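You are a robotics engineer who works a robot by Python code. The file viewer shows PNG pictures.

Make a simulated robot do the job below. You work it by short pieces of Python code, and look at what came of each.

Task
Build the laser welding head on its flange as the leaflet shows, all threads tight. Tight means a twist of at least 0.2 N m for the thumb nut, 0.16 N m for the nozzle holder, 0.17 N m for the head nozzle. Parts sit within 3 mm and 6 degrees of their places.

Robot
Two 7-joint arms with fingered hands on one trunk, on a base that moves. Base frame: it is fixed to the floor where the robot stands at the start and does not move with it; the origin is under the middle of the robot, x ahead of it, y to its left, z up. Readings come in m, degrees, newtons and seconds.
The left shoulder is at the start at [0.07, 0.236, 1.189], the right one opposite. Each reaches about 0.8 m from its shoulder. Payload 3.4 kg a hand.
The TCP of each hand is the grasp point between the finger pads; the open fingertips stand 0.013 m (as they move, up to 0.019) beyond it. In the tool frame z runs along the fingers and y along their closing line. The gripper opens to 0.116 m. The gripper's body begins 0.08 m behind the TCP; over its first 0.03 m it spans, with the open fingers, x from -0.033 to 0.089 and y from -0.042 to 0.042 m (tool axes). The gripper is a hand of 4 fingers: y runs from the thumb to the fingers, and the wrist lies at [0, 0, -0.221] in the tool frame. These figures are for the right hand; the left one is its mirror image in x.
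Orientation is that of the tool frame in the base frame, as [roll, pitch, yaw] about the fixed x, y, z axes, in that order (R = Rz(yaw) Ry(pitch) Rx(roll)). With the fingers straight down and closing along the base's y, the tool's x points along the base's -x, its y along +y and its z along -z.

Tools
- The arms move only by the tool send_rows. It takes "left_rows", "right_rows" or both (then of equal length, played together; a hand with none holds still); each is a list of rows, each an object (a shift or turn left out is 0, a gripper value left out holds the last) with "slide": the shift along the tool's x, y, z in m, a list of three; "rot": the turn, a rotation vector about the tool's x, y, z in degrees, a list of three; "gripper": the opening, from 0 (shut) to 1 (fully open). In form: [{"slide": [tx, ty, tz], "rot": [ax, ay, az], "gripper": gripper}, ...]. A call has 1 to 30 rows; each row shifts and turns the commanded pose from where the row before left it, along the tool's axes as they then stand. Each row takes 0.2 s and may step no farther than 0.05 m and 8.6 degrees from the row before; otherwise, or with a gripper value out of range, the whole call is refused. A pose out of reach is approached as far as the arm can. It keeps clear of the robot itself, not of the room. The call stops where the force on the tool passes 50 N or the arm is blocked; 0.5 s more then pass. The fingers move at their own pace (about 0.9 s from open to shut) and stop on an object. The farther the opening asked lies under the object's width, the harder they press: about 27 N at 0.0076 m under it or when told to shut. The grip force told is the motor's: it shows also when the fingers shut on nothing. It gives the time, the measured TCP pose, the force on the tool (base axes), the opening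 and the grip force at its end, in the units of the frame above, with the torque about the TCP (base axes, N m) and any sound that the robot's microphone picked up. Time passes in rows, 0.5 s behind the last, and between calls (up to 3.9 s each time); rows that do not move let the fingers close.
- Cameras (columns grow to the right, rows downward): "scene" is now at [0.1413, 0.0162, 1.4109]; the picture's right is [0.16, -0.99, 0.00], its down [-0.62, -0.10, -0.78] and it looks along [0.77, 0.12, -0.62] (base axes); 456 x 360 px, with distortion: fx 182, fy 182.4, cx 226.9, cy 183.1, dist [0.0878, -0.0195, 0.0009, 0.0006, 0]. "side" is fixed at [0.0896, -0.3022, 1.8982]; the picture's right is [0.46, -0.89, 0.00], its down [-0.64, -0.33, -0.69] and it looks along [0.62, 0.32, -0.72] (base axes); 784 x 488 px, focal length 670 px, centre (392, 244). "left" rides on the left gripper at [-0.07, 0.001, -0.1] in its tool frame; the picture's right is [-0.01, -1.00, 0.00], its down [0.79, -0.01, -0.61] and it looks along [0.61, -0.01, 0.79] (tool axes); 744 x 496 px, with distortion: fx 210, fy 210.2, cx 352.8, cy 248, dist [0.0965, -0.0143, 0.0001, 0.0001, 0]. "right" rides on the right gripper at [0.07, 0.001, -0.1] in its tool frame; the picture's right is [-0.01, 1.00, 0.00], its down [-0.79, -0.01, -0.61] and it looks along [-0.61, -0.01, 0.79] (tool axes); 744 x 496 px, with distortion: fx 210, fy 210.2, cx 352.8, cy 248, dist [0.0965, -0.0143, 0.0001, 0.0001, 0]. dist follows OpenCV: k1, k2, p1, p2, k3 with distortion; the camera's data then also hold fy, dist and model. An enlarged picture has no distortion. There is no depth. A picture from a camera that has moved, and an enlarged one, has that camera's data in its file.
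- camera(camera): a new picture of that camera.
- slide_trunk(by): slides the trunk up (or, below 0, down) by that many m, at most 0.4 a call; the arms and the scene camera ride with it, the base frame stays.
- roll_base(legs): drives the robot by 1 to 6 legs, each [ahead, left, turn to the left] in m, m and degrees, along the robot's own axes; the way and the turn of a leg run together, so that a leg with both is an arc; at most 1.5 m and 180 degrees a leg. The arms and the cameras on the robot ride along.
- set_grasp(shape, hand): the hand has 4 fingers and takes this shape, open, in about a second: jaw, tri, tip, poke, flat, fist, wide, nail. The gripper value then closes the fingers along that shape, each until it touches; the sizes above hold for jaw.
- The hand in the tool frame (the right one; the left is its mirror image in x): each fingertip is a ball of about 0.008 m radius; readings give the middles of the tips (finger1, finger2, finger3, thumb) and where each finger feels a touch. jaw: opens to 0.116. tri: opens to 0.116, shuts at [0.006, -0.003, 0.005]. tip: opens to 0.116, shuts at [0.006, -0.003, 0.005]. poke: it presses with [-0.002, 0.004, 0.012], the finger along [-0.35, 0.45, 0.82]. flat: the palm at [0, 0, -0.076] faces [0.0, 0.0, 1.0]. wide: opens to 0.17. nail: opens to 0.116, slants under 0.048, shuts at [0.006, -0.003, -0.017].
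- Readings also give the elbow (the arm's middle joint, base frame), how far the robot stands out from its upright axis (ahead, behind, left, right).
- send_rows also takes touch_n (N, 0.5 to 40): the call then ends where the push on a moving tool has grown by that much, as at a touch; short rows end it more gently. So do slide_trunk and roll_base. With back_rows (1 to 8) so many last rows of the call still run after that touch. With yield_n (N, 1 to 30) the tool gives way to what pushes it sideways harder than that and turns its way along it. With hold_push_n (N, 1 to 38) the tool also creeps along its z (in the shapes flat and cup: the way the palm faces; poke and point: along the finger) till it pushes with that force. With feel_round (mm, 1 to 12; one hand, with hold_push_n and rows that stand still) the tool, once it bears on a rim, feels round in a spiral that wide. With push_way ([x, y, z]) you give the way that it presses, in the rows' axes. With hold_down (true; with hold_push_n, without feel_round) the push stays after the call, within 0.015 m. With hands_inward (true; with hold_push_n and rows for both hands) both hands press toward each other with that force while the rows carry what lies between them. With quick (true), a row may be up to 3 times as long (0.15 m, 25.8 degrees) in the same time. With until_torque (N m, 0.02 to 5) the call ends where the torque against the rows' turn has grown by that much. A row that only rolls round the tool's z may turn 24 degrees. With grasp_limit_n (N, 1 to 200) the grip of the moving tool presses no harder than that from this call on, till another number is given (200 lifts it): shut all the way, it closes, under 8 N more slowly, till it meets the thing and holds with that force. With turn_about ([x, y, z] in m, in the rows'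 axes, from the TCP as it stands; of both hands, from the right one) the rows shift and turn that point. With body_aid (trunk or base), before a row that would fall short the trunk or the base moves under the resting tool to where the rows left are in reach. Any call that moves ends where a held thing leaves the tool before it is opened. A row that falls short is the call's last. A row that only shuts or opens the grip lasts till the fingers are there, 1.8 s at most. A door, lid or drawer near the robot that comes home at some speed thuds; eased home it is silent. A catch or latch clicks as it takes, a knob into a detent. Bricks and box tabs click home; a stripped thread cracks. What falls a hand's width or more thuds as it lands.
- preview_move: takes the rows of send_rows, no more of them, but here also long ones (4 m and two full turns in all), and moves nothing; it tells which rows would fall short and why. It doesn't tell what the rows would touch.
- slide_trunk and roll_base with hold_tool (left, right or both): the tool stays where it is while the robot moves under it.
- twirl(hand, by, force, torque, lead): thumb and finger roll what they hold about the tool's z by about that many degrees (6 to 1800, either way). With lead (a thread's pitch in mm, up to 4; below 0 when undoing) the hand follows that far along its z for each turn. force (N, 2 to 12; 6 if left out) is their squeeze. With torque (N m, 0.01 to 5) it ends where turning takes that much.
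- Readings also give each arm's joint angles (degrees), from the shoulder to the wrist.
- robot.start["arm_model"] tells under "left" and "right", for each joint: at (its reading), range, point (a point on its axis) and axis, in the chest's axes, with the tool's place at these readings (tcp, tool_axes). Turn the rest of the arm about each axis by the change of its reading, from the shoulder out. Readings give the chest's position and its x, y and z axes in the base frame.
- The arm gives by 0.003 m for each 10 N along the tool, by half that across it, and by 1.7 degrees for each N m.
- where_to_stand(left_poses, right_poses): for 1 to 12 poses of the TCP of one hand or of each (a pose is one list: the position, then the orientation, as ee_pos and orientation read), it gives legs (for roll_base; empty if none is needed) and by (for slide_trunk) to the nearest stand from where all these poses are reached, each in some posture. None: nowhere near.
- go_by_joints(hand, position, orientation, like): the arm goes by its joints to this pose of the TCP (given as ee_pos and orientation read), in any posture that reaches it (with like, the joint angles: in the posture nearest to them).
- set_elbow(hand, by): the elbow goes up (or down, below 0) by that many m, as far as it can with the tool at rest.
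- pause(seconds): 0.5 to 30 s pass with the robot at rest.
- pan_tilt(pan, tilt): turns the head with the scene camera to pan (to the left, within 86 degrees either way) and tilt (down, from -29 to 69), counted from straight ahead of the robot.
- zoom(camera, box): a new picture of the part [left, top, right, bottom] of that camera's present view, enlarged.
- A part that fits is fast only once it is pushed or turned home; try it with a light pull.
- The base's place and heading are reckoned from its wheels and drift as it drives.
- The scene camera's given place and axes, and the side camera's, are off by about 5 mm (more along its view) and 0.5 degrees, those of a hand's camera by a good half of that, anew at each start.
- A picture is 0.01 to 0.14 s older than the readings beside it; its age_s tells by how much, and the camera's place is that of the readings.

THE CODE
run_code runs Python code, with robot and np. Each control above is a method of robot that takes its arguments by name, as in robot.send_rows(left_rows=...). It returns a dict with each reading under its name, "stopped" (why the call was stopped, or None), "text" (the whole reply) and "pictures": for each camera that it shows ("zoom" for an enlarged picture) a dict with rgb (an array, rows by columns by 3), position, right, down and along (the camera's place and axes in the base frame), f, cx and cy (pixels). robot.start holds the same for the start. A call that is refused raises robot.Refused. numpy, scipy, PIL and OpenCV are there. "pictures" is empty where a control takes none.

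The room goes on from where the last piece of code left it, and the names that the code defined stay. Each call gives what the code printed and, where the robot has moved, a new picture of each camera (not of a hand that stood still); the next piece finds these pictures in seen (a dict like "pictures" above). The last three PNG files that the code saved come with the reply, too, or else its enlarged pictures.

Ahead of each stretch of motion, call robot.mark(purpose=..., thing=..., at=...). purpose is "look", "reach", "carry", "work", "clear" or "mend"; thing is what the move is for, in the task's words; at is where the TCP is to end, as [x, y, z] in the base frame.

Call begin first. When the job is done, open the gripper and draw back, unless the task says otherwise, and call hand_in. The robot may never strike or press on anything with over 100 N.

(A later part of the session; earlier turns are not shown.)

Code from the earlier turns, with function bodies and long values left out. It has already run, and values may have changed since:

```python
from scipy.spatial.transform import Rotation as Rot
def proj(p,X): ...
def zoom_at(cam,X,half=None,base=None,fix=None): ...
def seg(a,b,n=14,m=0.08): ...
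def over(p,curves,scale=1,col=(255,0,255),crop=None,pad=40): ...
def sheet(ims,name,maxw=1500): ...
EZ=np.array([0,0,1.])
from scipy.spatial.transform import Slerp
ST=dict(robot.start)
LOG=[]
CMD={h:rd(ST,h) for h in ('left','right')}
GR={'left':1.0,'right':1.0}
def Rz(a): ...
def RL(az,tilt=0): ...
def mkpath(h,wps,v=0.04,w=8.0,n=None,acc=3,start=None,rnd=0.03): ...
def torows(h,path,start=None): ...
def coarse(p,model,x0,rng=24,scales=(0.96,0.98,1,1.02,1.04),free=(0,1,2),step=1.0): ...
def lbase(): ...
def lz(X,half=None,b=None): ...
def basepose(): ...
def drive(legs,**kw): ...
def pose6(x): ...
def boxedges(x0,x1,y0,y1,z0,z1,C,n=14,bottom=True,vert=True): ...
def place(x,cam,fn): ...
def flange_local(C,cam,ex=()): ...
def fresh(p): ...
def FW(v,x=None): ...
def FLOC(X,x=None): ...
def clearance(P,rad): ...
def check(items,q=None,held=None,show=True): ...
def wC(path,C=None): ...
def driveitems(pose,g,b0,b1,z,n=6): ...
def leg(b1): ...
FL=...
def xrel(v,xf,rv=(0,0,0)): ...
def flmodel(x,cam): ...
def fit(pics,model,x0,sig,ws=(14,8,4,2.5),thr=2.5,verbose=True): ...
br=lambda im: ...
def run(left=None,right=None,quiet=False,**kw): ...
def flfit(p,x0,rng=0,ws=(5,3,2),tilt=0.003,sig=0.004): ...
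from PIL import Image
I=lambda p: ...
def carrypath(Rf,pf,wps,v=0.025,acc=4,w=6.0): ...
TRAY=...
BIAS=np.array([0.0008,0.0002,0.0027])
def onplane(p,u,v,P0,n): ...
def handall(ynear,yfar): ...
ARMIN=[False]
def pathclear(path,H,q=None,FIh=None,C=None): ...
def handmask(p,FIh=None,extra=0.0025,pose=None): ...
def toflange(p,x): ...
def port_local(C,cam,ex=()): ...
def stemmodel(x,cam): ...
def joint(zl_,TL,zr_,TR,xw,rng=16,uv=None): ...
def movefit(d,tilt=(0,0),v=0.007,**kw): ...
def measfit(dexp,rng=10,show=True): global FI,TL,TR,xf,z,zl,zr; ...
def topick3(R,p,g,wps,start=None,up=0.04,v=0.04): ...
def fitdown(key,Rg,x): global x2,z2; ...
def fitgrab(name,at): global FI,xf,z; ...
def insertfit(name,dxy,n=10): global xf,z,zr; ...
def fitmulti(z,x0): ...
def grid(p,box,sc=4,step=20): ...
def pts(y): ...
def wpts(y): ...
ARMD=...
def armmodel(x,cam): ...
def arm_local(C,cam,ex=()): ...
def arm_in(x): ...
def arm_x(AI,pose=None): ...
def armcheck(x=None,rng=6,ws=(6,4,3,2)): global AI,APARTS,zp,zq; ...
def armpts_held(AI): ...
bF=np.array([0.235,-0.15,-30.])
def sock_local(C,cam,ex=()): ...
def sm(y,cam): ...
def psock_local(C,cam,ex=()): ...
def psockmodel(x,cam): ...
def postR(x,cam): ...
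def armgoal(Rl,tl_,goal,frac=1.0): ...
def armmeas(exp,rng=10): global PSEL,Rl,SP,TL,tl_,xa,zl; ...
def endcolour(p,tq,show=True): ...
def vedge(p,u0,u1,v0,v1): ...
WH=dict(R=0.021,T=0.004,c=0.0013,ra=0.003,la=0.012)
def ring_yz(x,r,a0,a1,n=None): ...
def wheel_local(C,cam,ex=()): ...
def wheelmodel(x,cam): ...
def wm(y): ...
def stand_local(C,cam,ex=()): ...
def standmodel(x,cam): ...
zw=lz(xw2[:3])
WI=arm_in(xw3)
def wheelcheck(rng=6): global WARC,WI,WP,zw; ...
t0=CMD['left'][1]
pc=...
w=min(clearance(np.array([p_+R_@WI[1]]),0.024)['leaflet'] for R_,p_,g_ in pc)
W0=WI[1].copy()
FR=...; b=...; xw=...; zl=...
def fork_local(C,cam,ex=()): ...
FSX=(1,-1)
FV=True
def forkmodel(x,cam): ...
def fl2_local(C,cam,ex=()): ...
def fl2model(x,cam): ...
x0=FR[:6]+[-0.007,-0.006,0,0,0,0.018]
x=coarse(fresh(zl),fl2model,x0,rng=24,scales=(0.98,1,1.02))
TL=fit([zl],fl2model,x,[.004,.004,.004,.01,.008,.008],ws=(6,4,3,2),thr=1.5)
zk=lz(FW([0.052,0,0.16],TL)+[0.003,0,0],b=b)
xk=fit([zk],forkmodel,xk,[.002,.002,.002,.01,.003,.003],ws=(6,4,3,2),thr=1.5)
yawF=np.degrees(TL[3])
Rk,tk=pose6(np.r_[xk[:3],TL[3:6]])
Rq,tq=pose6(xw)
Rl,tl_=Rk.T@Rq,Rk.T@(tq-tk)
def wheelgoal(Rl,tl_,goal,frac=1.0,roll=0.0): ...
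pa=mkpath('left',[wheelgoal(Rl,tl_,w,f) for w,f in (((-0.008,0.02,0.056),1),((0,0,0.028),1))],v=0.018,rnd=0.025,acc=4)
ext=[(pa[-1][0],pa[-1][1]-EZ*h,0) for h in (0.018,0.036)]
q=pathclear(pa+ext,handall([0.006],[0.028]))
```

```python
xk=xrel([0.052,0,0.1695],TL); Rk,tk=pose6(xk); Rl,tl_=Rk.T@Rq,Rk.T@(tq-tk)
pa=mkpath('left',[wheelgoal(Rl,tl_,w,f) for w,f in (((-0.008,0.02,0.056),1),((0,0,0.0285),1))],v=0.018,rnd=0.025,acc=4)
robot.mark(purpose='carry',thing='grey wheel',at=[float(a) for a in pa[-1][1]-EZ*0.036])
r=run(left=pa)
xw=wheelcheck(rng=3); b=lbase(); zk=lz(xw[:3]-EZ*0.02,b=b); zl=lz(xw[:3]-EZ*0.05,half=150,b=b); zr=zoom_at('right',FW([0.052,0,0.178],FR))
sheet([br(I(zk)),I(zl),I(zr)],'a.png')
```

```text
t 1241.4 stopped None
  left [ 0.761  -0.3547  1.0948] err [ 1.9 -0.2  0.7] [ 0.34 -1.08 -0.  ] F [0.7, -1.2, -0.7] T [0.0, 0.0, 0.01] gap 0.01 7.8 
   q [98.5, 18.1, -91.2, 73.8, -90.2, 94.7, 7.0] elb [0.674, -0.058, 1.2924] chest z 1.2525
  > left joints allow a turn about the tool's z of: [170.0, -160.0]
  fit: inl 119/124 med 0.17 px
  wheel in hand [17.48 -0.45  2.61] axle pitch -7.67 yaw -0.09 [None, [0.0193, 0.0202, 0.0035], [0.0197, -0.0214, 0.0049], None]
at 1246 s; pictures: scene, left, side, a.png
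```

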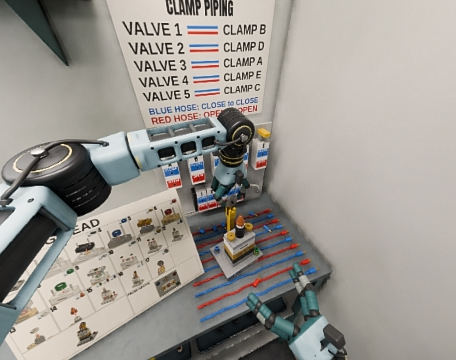

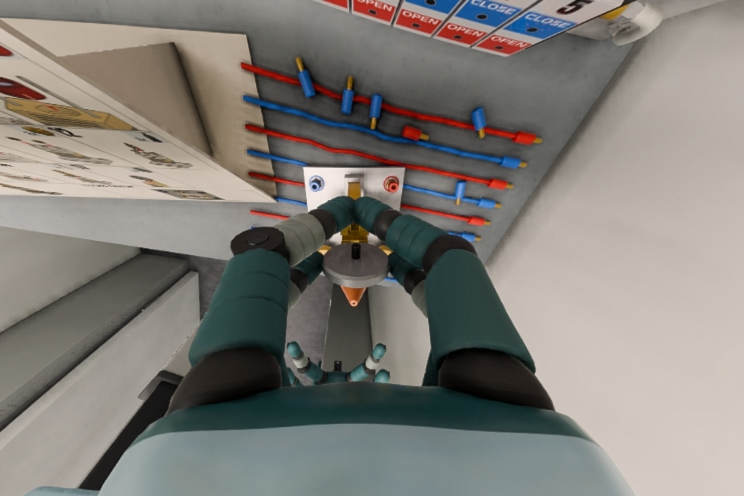

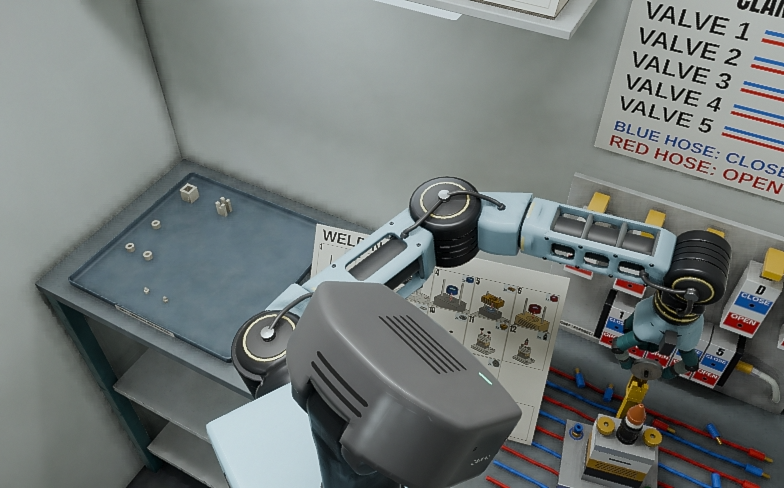

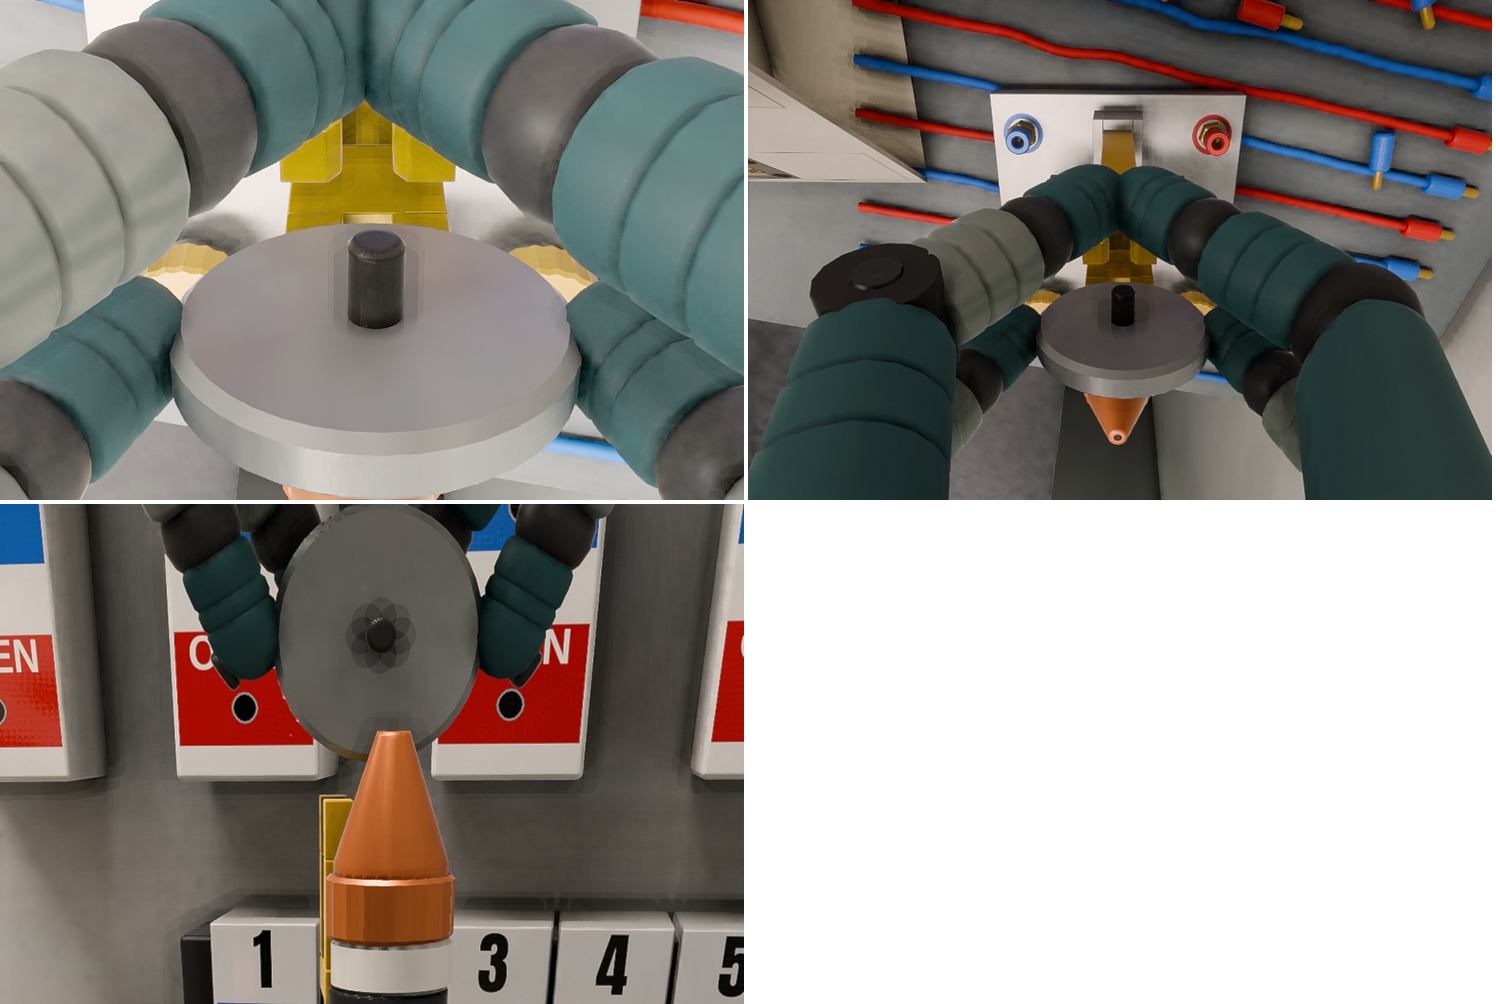

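```python
def wheelmeas(exp,show=True):
    global xk,Rl,tl_,zk,zr
    b_=toflange(zr,FR)
    def wr(y,cam): return [ring_yz(-WH['T']+WH['c'],WH['R'],a,b__)+y[:3] for a,b__ in ((-70,70),(115,150),(-150,-115))]+[ring_yz(-0.012,WH['ra'],0,350,20)+y[:3]]
    y0=np.array([0.052,0,0.1695])+exp; y=coarse(b_,wr,y0,rng=16,scales=(1,),free=(1,2)); y=fit([b_],wr,y,[0,.002,.002],ws=(4,3,2),thr=1.5)
    def pr(y,cam): return [seg((y[0]-ARMD['fx'],y[1]+ARMD['fy']-0.0005,y[2]),(y[0]-ARMD['fx'],y[1]+0.0055,y[2]),8),seg((y[0]-ARMD['fx'],y[1]+ARMD['fy'],y[2]-0.001),(y[0]-ARMD['fx'],y[1]+ARMD['fy'],y[2]-0.01),8)]
    print('  right: wheel',y*1000,'prong corner',onplane(b_,*PRONG,np.array([0.052-ARMD['fx'],0,0]),np.array([1.,0,0]))*1000)
    hz=y[2]-onplane(b_,*PRONG,np.array([0.052-ARMD['fx'],0,0]),np.array([1.,0,0]))[2]
    Rq,tq=pose6(xw); Rk=pose6(TL)[0]
    def fm(x,cam):
        D=ARMD; fx,fy,gx=D['fx'],D['fy'],D['gx']; o=[]
        for sy in (1,-1): o+=[seg((gx,sy*0.0058,0),(gx,sy*fy,0),8,0.12),seg((gx,sy*fy,0),(gx+0.003,sy*fy,0),5),seg((-gx,sy*fy,-0.012),(-gx,sy*fy,-0.026),10),seg((-gx,sy*0.004,-0.0111),(-gx,sy*fy,-0.0111),8)]
        R_,t_=pose6(x); return [c@R_.T+t_ for c in o]
    x0=np.r_[tq-Rk@np.r_[exp[:2],hz],TL[3:6]]
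    x=coarse(zk,fm,x0,rng=20,scales=(1,),free=(0,1)); xk=fit([zk],fm,x,[.002,.002,.0002,.02,0,0],ws=(5,3,2),thr=1.5)
    Rk,tk=pose6(xk); Rl,tl_=Rk.T@Rq,Rk.T@(tq-tk); print('  wheel vs fork top',np.round(tl_*1000,2),np.round(np.degrees(Rot.from_matrix(Rl).as_rotvec()),2))
    u,v=proj(zk,tk)[0]
    sheet([br(over(zk,fm(xk,zk),scale=3)).crop((int(u*3-400),int(v*3-380),int(u*3+400),int(v*3+250))),over(b_,wr(y,b_),scale=2,crop=True,pad=110)],'a.png')
PRONG=(324,295)
zl2=lz(FW([0.052,0,-0.01],TL)+[0.002,0,0],half=100); handmask(zl2,extra=0.001); SP=['vert']
x=coarse(fresh(zl2),psockmodel,TL,rng=16,scales=(0.99,1,1.01)); TL=fit([zl2],psockmodel,x,[.004,.004,.004,.01,.008,.008],ws=(5,3,2),thr=1.5); print(TL[:3]*1000,np.degrees(TL[3:]),'wheel in flange',FLOC(xw[:3],TL)*1000)
wheelmeas(np.array([0,0,0.0285]))
```

```text
fit: inl 113/158 med 0.20 px
[ 686.6992 -370.7927  892.5818] [12.2738 -0.2461  1.5016] wheel in flange [ 51.9327  -0.7233 198.419 ]
  fit: inl 35/62 med 0.45 px
  right: wheel [ 52.      -0.4773 197.0408] prong corner [ 40.3     11.1702 168.6253]
  fit: inl 48/62 med 0.45 px
  wheel vs fork top [-0.2  -0.56 28.63] [ 0.17 -0.3  -1.19]
at 1249 s; pictures: a.png
```

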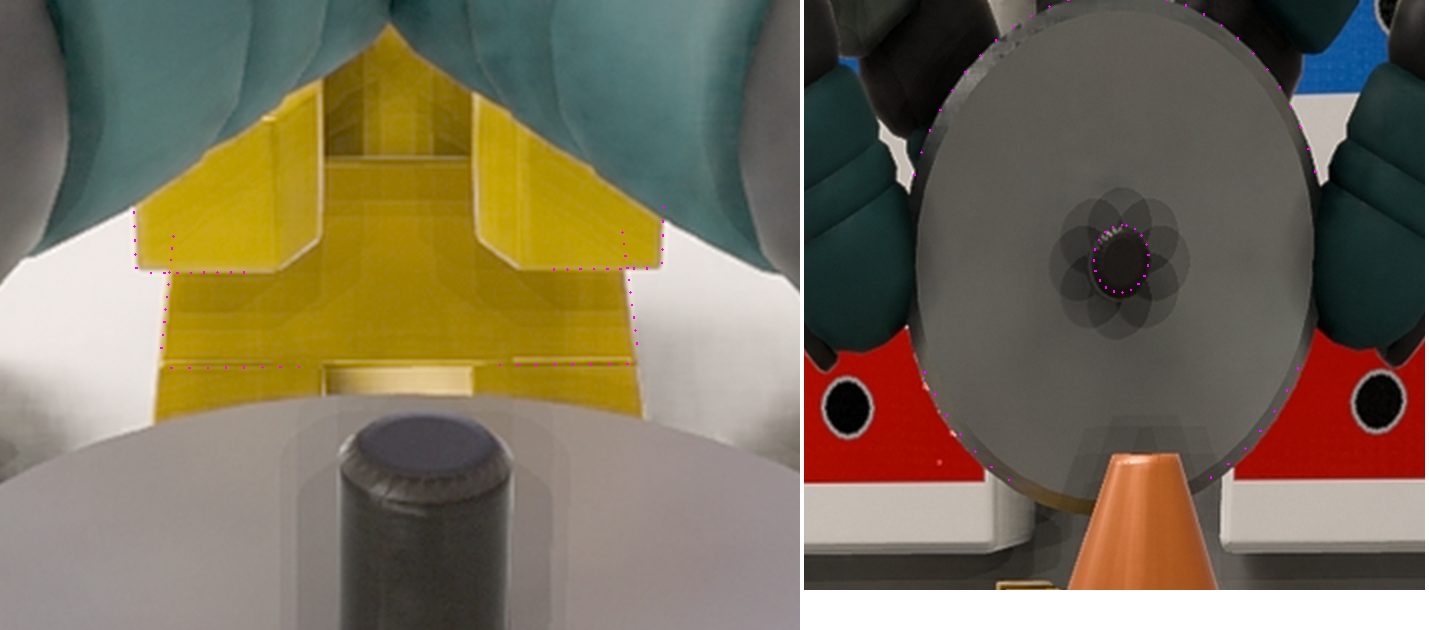

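```python
R2,t2=wheelgoal(Rl,tl_+[0,-0.0001,0],(0,0,0.0045),0.7)
R,t=CMD['left']; d=t2-t
pa=[(R2,t+d*[1,1,0]*f+EZ*-h,0.0) for f,h in ((0.6,0.001),(1,0.003),(1,0.0055),(1,0.008),(1,0.011),(1,0.015),(1,0.019),(1,0.022))]+[(R2,t2,0.0)]
robot.mark(purpose='work',thing='grey wheel into the fork',at=[float(a) for a in t2-EZ*0.0125])
r=run(left=pa,touch_n=2.5)
xw=wheelcheck(rng=3); zk=lz(xw[:3]-EZ*0.01); zr=zoom_at('right',FW([0.052,0,0.178],FR))
sheet([br(I(zk)),br(I(zr))],'b.png')
```

```text
t 1251.6 stopped None
  left [ 0.7605 -0.3538  1.0714] err [ 1.4 -0.2  1.4] [ 0.3  -1.31  0.05] F [-1.3, 0.3, -0.6] T [0.01, 0.02, -0.03] gap 0.01 7.8 
   q [96.4, 18.6, -92.4, 74.5, -91.7, 92.4, 8.3] elb [0.6802, -0.0601, 1.2821] chest z 1.2525
  > left joints allow a turn about the tool's z of: [180.0, -160.0]
  fit: inl 113/124 med 0.19 px
  wheel in hand [17.71 -0.45  2.55] axle pitch -9.54 yaw -0.21 [None, [0.0194, 0.0212, 0.004], [0.0196, -0.0225, 0.005], None]
at 1256 s; pictures: scene, left, side, b.png
```

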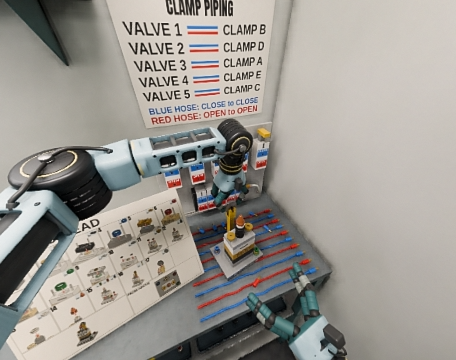

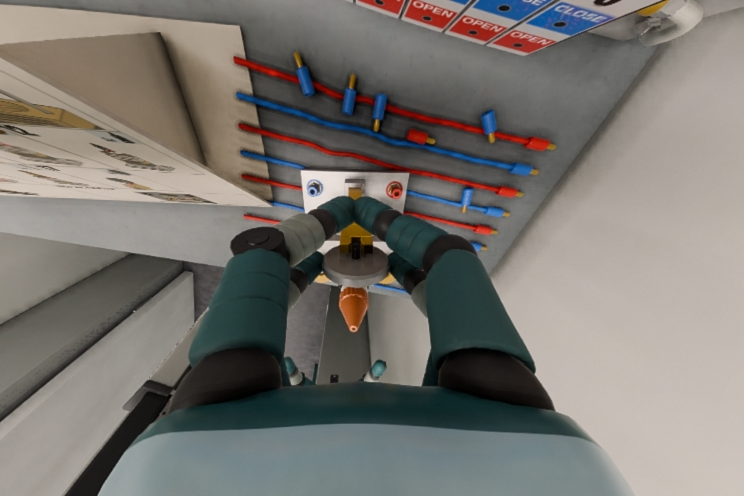

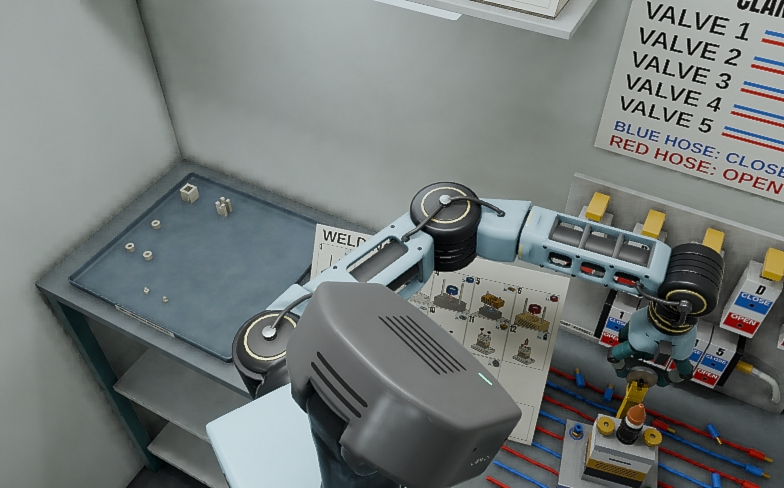

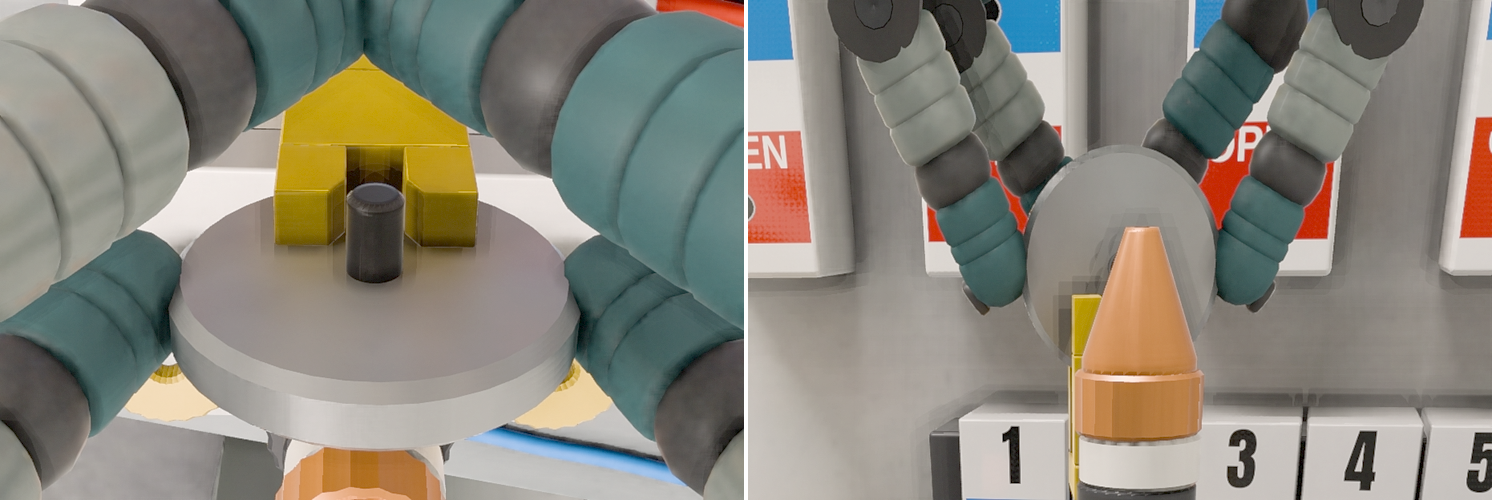

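```python
def wheelmeas2(hz0,show=True):
    global xk,Rl,tl_
    b_=toflange(zr,FR)
    def wr(y,cam): return [ring_yz(-WH['T']+WH['c'],WH['R'],a,b__)+y[:3] for a,b__ in ((-60,60),(100,125),(-125,-100))]
    y0=np.array([0.052,0,0.1686+hz0]); y=coarse(b_,wr,y0,rng=10,scales=(1,),free=(1,2)); y=fit([b_],wr,y,[0,.002,.002],ws=(4,3,2),thr=1.5)
    pc_=onplane(b_,*PRONG,np.array([0.052-ARMD['fx'],0,0]),np.array([1.,0,0])); hz=y[2]-pc_[2]; print('  right: wheel',y*1000,'prong',pc_*1000,'hz',hz*1000)
    Rq,tq=pose6(xw); Rk=pose6(TL)[0]
    def fm(x,cam):
        D=ARMD; fx,fy,gx=D['fx'],D['fy'],D['gx']; o=[]
        for sy in (1,-1): o+=[seg((gx,sy*0.0058,0),(gx,sy*fy,0),8,0.12),seg((fx,sy*0.0058,0),(fx,sy*fy,0),8,0.12),seg((gx,sy*fy,0),(fx,sy*fy,0),8),seg((fx,sy*fy,-0.001),(fx,sy*fy,-0.016),10),seg((fx,sy*0.004,-0.0111),(fx,sy*fy,-0.0111),8)]
        R_,t_=pose6(x); return [c@R_.T+t_ for c in o]
    x0=np.r_[tq-Rk@np.r_[0,0,hz],TL[3:6]]
    x=coarse(zk,fm,x0,rng=16,scales=(1,),free=(0,1)); xk=fit([zk],fm,x,[.002,.002,.0003,.02,0,0],ws=(5,3,2),thr=1.5)
    Rk,tk=pose6(xk); Rl,tl_=Rk.T@Rq,Rk.T@(tq-tk); print('  wheel vs fork top',np.round(tl_*1000,2),np.round(np.degrees(Rot.from_matrix(Rl).as_rotvec()),2))
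    sheet([br(over(zk,fm(xk,zk)+wheelmodel(xw,fresh(zk)),scale=2,crop=True)),br(over(b_,wr(y,b_),scale=2,crop=True,pad=110))],'a.png',maxw=1700)
wheelmeas2(0.0045)
```

```text
fit: inl 30/34 med 0.42 px
  right: wheel [ 52.       0.2835 173.2324] prong [ 40.3     11.2508 168.6012] hz 4.631202982621402
  fit: inl 71/84 med 0.31 px
  wheel vs fork top [1.22 0.08 5.12] [0.14 1.78 0.16]
at 1256 s; pictures: a.png
```

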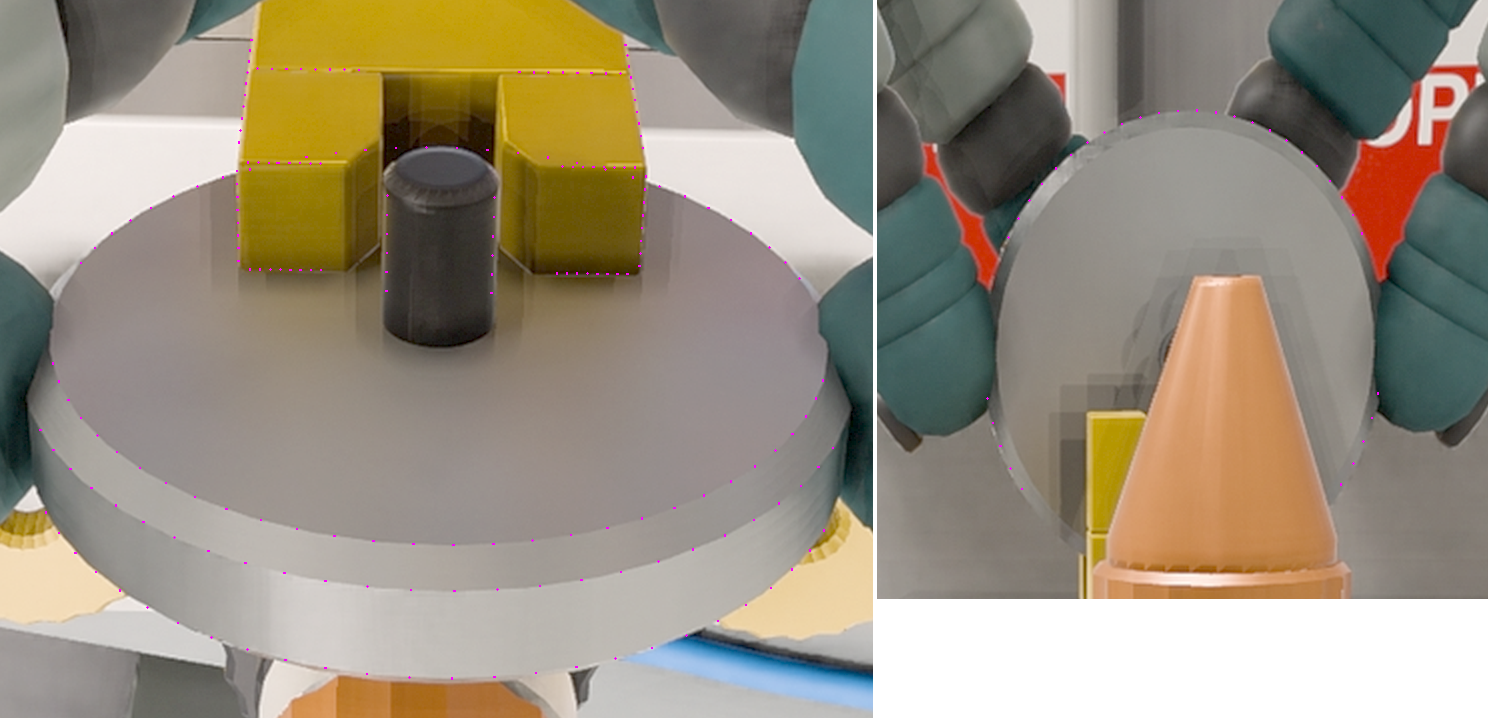

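```python
R2,t2=wheelgoal(Rl,tl_,(0,0,tl_[2]),0.9); R,t=CMD['left']; t_h=t2.copy()
sl=Slerp([0,1],Rot.from_matrix([R,R2]))
pa=[(sl(f).as_matrix(),t+(t2-t)*f-EZ*h,0.0) for f,h in ((0.5,0.0003),(1,0.001),(1,0.002),(1,0.0035),(1,0.005),(1,0.007),(1,0.009),(1,0.0105),(1,0.012),(1,0.0132),(1,0.0142),(1,0.0152),(1,0.016))]
r=run(left=pa,touch_n=3.5); print((CMD['left'][1]-t_h)*1000)
xw=wheelcheck(rng=3); zk=lz(xw[:3]-EZ*0.004); zr=zoom_at('right',FW([0.052,0,0.178],FR))
wheelmeas2(-0.008)
```

```text
t 1261.0 stopped stopped in row 13 (left hand): the force on the tool changed by as much as was asked; the commanded pose now lies on the row's line, as far along as the tool got
  left [ 0.7605 -0.3539  1.0567] err [2.7 0.1 0.7] [ 0.19 -0.71  0.19] F [0.0, 1.1, 2.1] T [0.0, 0.06, 0.03] gap 0.01 7.7 
   q [95.4, 18.5, -93.4, 75.6, -93.2, 91.1, 9.6] elb [0.68, -0.0574, 1.2784] chest z 1.2525
  > left joints allow a turn about the tool's z of: [180.0, -160.0]
  > heard: snap
  > stopped in row 13 (left hand): the force on the tool changed by as much as was asked; the commanded pose now lies on the row's line, as far along as the tool got
[  0.     0.   -14.45]
  fit: inl 105/124 med 0.20 px
  wheel in hand [17.44 -0.36  2.05] axle pitch -8.76 yaw -0.10 [None, [0.0181, 0.0217, 0.0047], [0.0193, -0.0214, 0.0046], None]
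  fit: inl 30/34 med 0.48 px
  right: wheel [ 52.       0.3826 160.6161] prong [ 40.3     11.2159 168.587 ] hz -7.970961439270341
  fit: inl 77/84 med 0.31 px
  wheel vs fork top [ 0.16 -0.04 -7.7 ] [ 0.12 -0.61  0.15]
at 1265 s; pictures: scene, left, side, a.png
```

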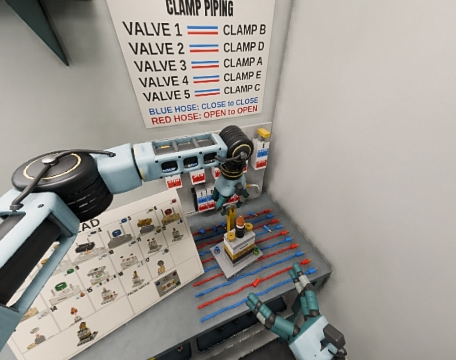

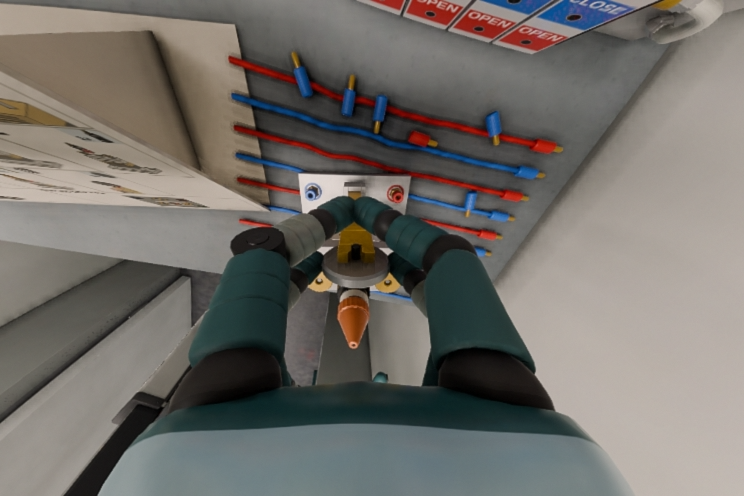

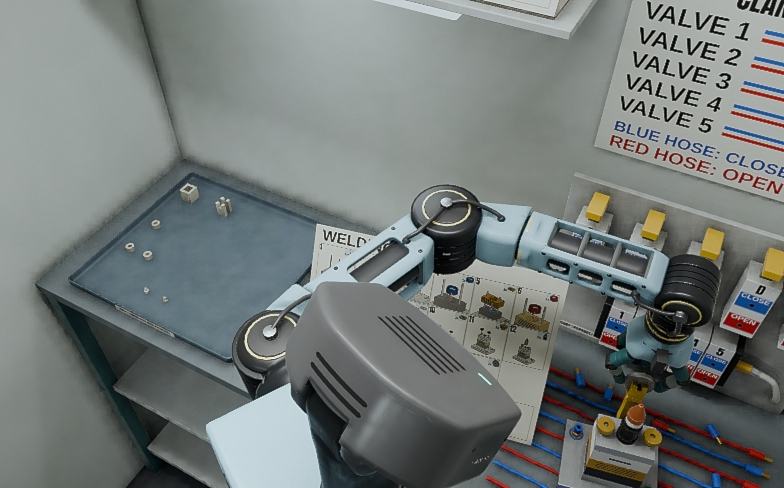

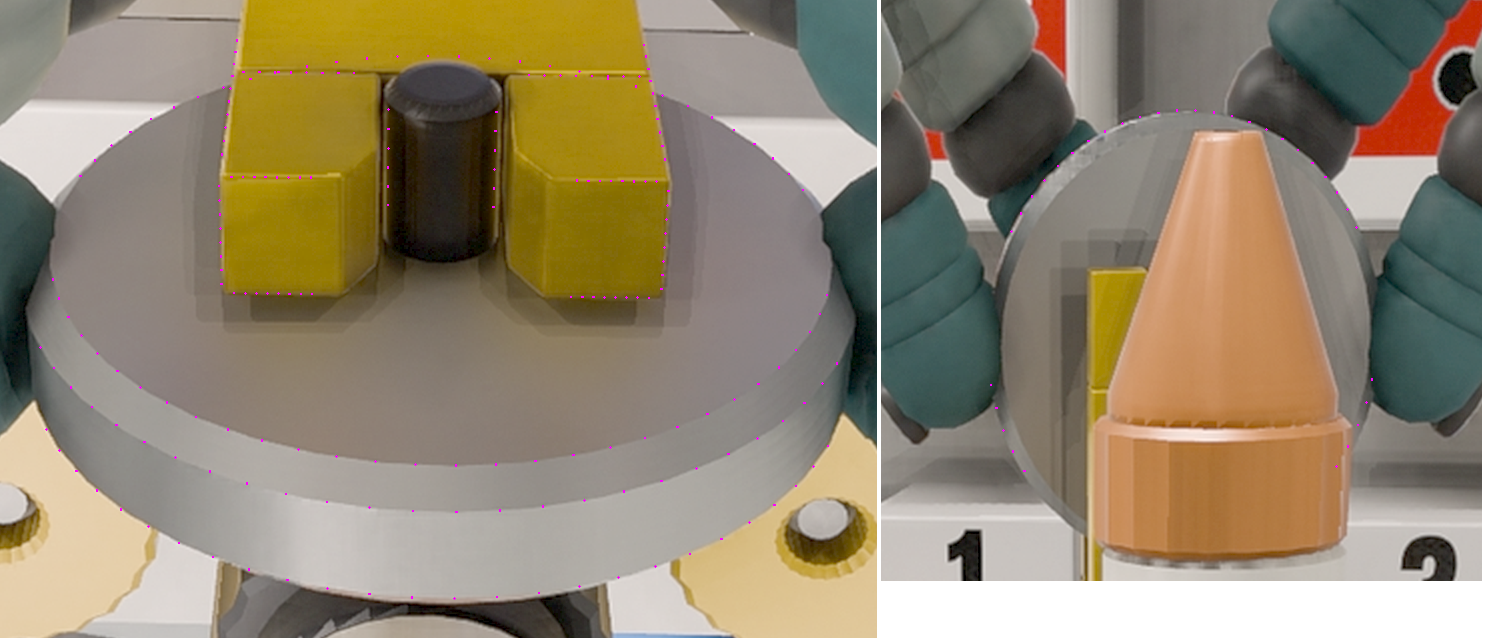

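```python
R,t=CMD['left']
r=run(left=[(R,t+EZ*0.001*i,0.0) for i in (1.5,3,4,4,4,4)]); print(r.get('left_mean force'))
xw=wheelcheck(rng=8); zk=lz(xw[:3]-EZ*0.004); zr=zoom_at('right',FW([0.052,0,0.178],FR))
wheelmeas2(-0.008)
```

```text
t 1268.4 stopped None
  left [ 0.7605 -0.3556  1.0587] err [ 2.7 -1.6 -1.3] [ 0.11 -0.83  0.28] F [0.0, 1.4, -4.7] T [0.04, -0.01, 0.01] gap 0.01 7.9 
   q [95.6, 18.4, -93.3, 75.6, -93.2, 91.3, 9.7] elb [0.6752, -0.0607, 1.2774] chest z 1.2525
  > left joints allow a turn about the tool's z of: [180.0, -160.0]
[-0.71, 1.16, -4.49]
  fit: inl 108/124 med 0.15 px
  wheel in hand [17.71  0.26  3.51] axle pitch -9.00 yaw -0.08 [None, [0.0204, 0.0225, 0.005], [0.0187, -0.0214, 0.0053], None]
  fit: inl 29/34 med 0.38 px
  right: wheel [ 52.       0.1348 160.6884] prong [ 40.3     11.165  168.6374] hz -7.948963949690996
  fit: inl 76/84 med 0.27 px
  wheel vs fork top [ 0.2  -0.05 -7.56] [ 0.12 -0.37  0.05]
at 1272 s; pictures: scene, side, a.png
```

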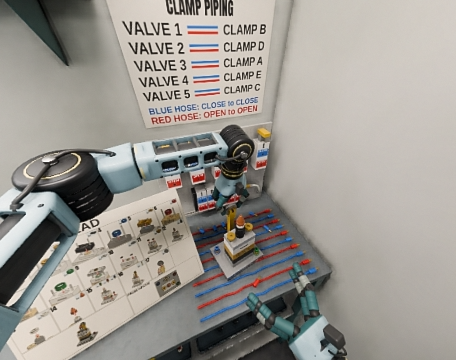

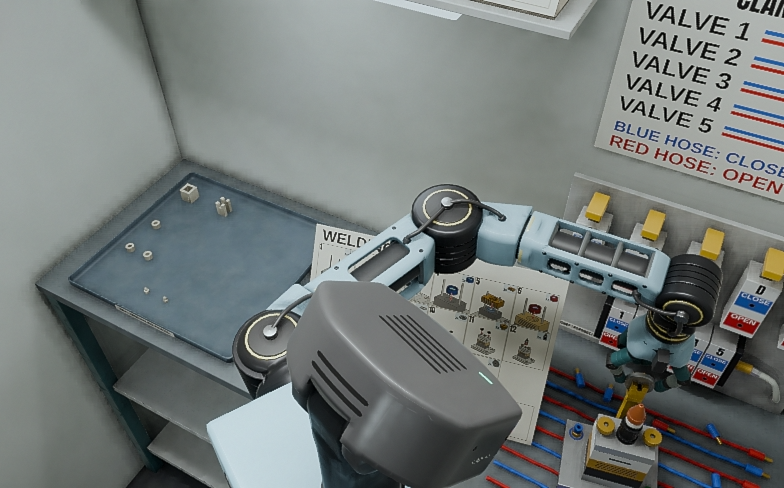

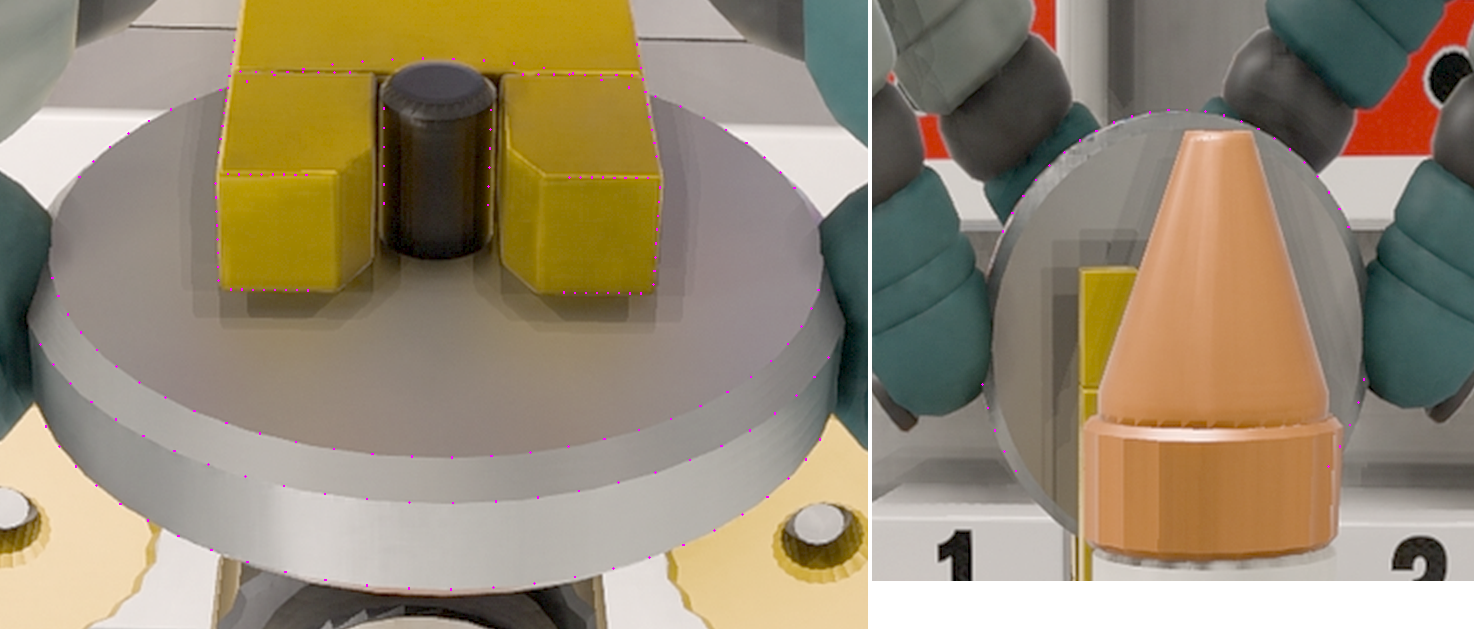

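```python
R,t=CMD['left']; t=t-EZ*0.0025
g0=GR['left']; GR['left']=0.5
pa=mkpath('left',[(R,t+[0,0,0.058],0.52),(RL(10,5),[0.70,-0.30,1.135],0.6),(RL(6,2),[0.60,-0.23,1.14],0.7)],start=(R,t),v=0.032,rnd=0.02); GR['left']=g0
pa=[(R,t,0.5),(R,t,0.5),(R,t,0.5)]+pa
Rf,tf=pose6(TL); w=9
for R_,t_,g_ in pa[3:]:
    H=handall([0.008+0.058*g_],[0.008+0.058*g_]); Q=((H[0]-BIAS)@R_.T+t_-xw[:3])@Rz(yawF)
    dd=np.hypot(np.maximum(np.hypot(Q[:,1],Q[:,2])-0.022,0),np.maximum(abs(Q[:,0])-0.004,0))-H[1]; w=min(w,dd.min())
print('wheel clearance',w*1000); q=pathclear(pa[3:],handall([0.04],[0.04]))
assert w>0.004
robot.mark(purpose='clear',thing='grey wheel',at=[float(a) for a in pa[-1][1]])
r=run(left=pa)
z1=zoom_at('right',FW([0.01,0,0.08],FR),half=150); b=lbase(); z2=lz(FW([0.03,0,0.11],TL),half=124,b=b)
z3=robot.zoom(camera='side',box=[545,360,725,472])['pictures']['zoom']
z4=robot.zoom(camera='scene',box=[190,195,298,280])['pictures']['zoom']
sheet([I(z1),I(z2),I(z3),I(z4).resize((620,490),Image.LANCZOS)],'a.png',maxw=1560)
```

```text
wheel clearance 6.868763393701411
12 ik 0.0 [103.  42. -82. 124. -74.  99.  29.] {'valves': (38.7, 0), 'arm': (17.5, 0)}
t 1277.0 stopped None
  left [ 0.6025 -0.2296  1.1398] err [ 2.5  0.4 -0.2] [ 0.34 -1.27  0.11] F [-0.1, 0.3, -1.3] T [-0.02, -0.04, 0.0] gap 0.0798 0.0 
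   q [104.0, 41.4, -82.0, 123.6, -74.5, 100.1, 29.6] elb [0.6863, 0.0526, 1.3094] chest z 1.2505
  > left joints allow a turn about the tool's z of: [200.0, -180.0]
at 1277 s; pictures: scene, left, side, a.png
```

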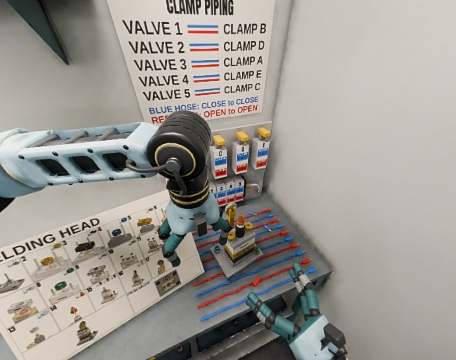

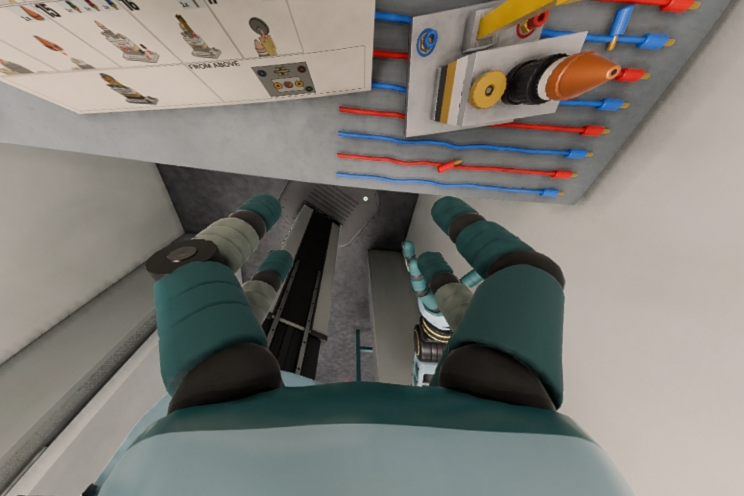

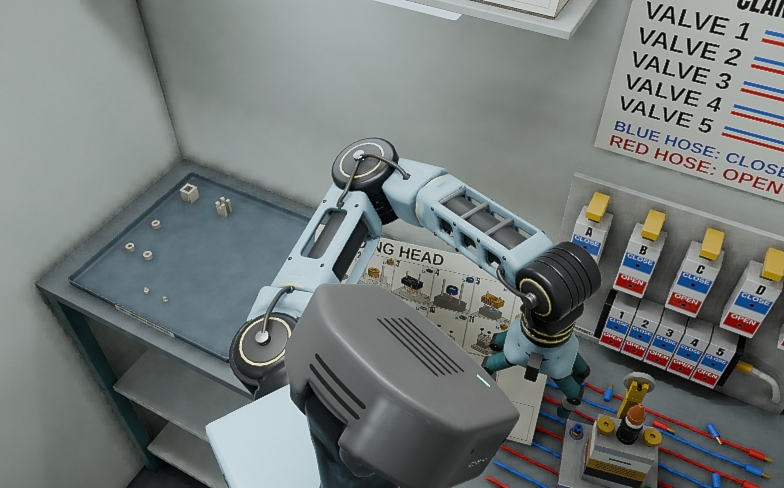

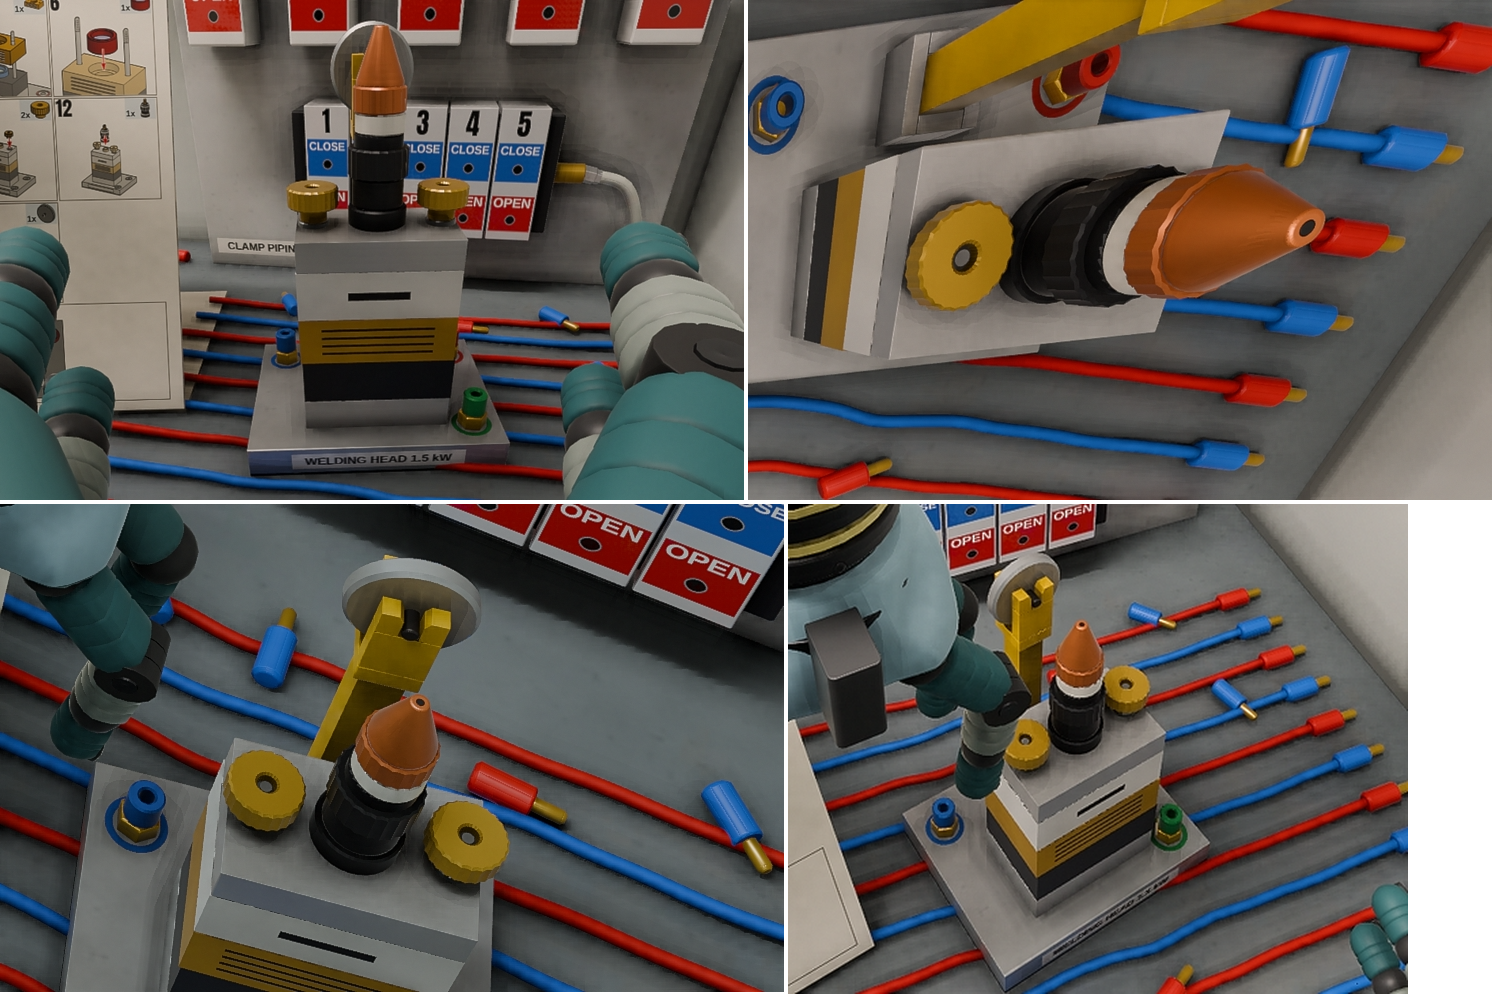

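```python
z1=robot.zoom(camera='side',box=[50,160,370,370])['pictures']['zoom']
z2=robot.zoom(camera='right',box=[20,200,144,283])['pictures']['zoom']
z3=zoom_at('right',FW([0.0,0,0.135],FR),half=70)
z4=robot.zoom(camera='left',box=[230,40,354,123])['pictures']['zoom']
sheet([I(z1),I(z2),I(z3),I(z4)],'a.png',maxw=1560)
print(ST['left_finger_gap'], ST['right_finger_gap'], ST['left_ee_pos'], ST['right_ee_pos'])
print([(l['time'],l['heard']) for l in LOG if l.get('heard')])
```

```text
0.0798 0.116 [0.6025, -0.2296, 1.1398] [0.5192, -0.3817, 1.0102]
[(322.7, 'thud'), (1007.8, 'snap'), (1082.4, 'snap'), (1129.7, 'snap'), (1180.8, 'snap'), (1261.0, 'snap')]
at 1277 s; pictures: a.png
```

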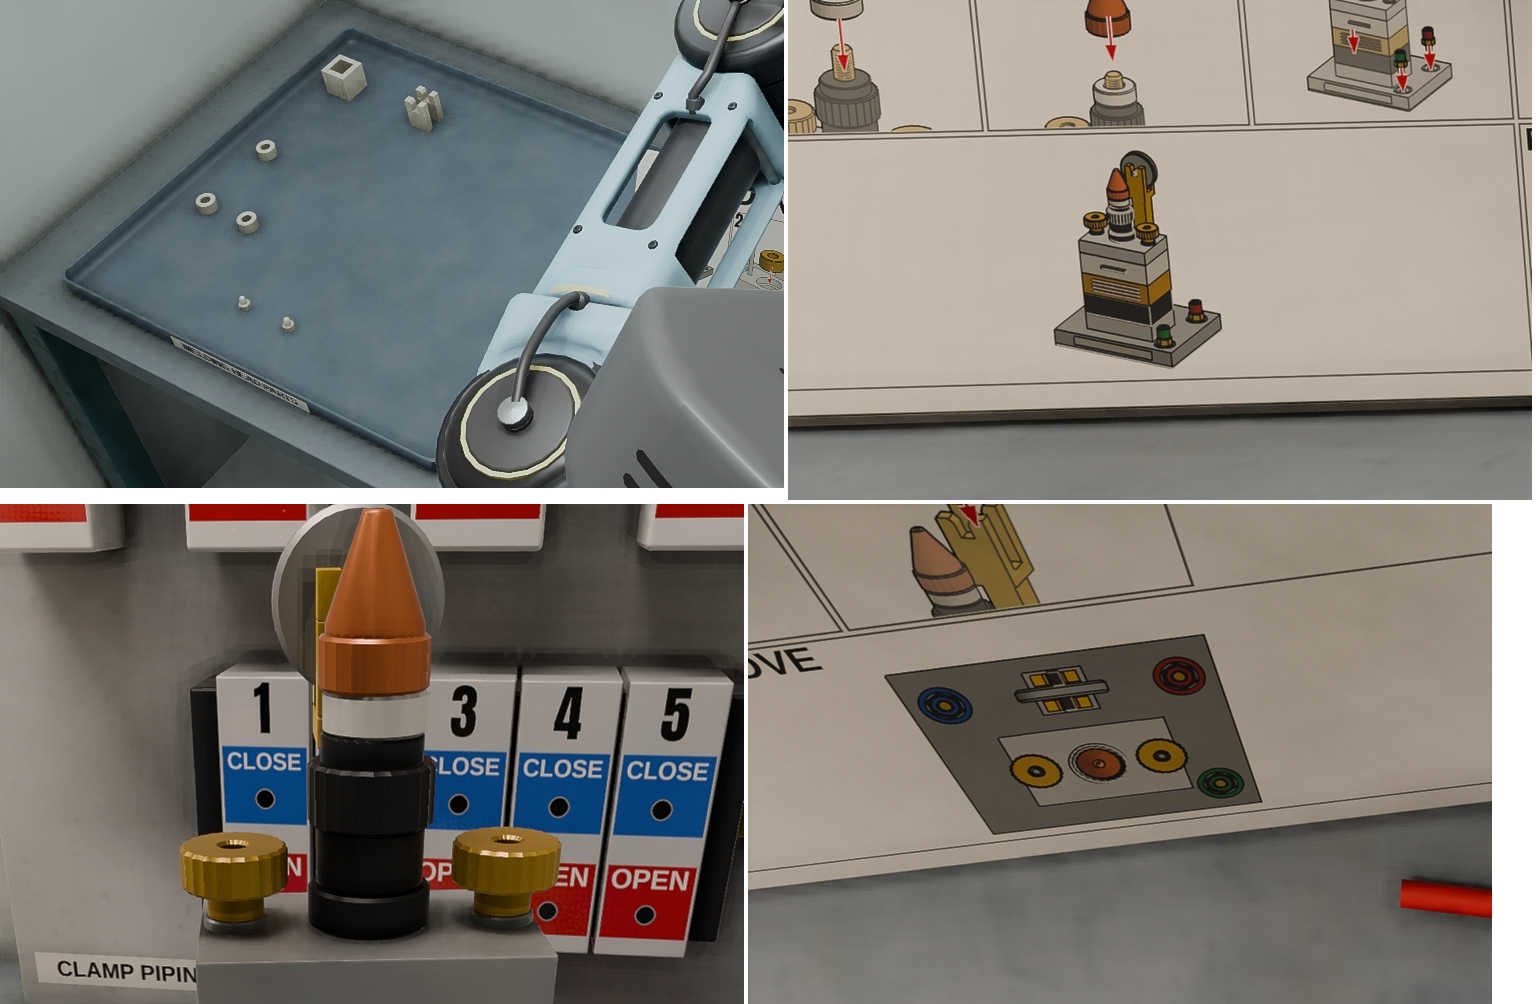

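Request:
hand_in()

```text
Handed in.
```

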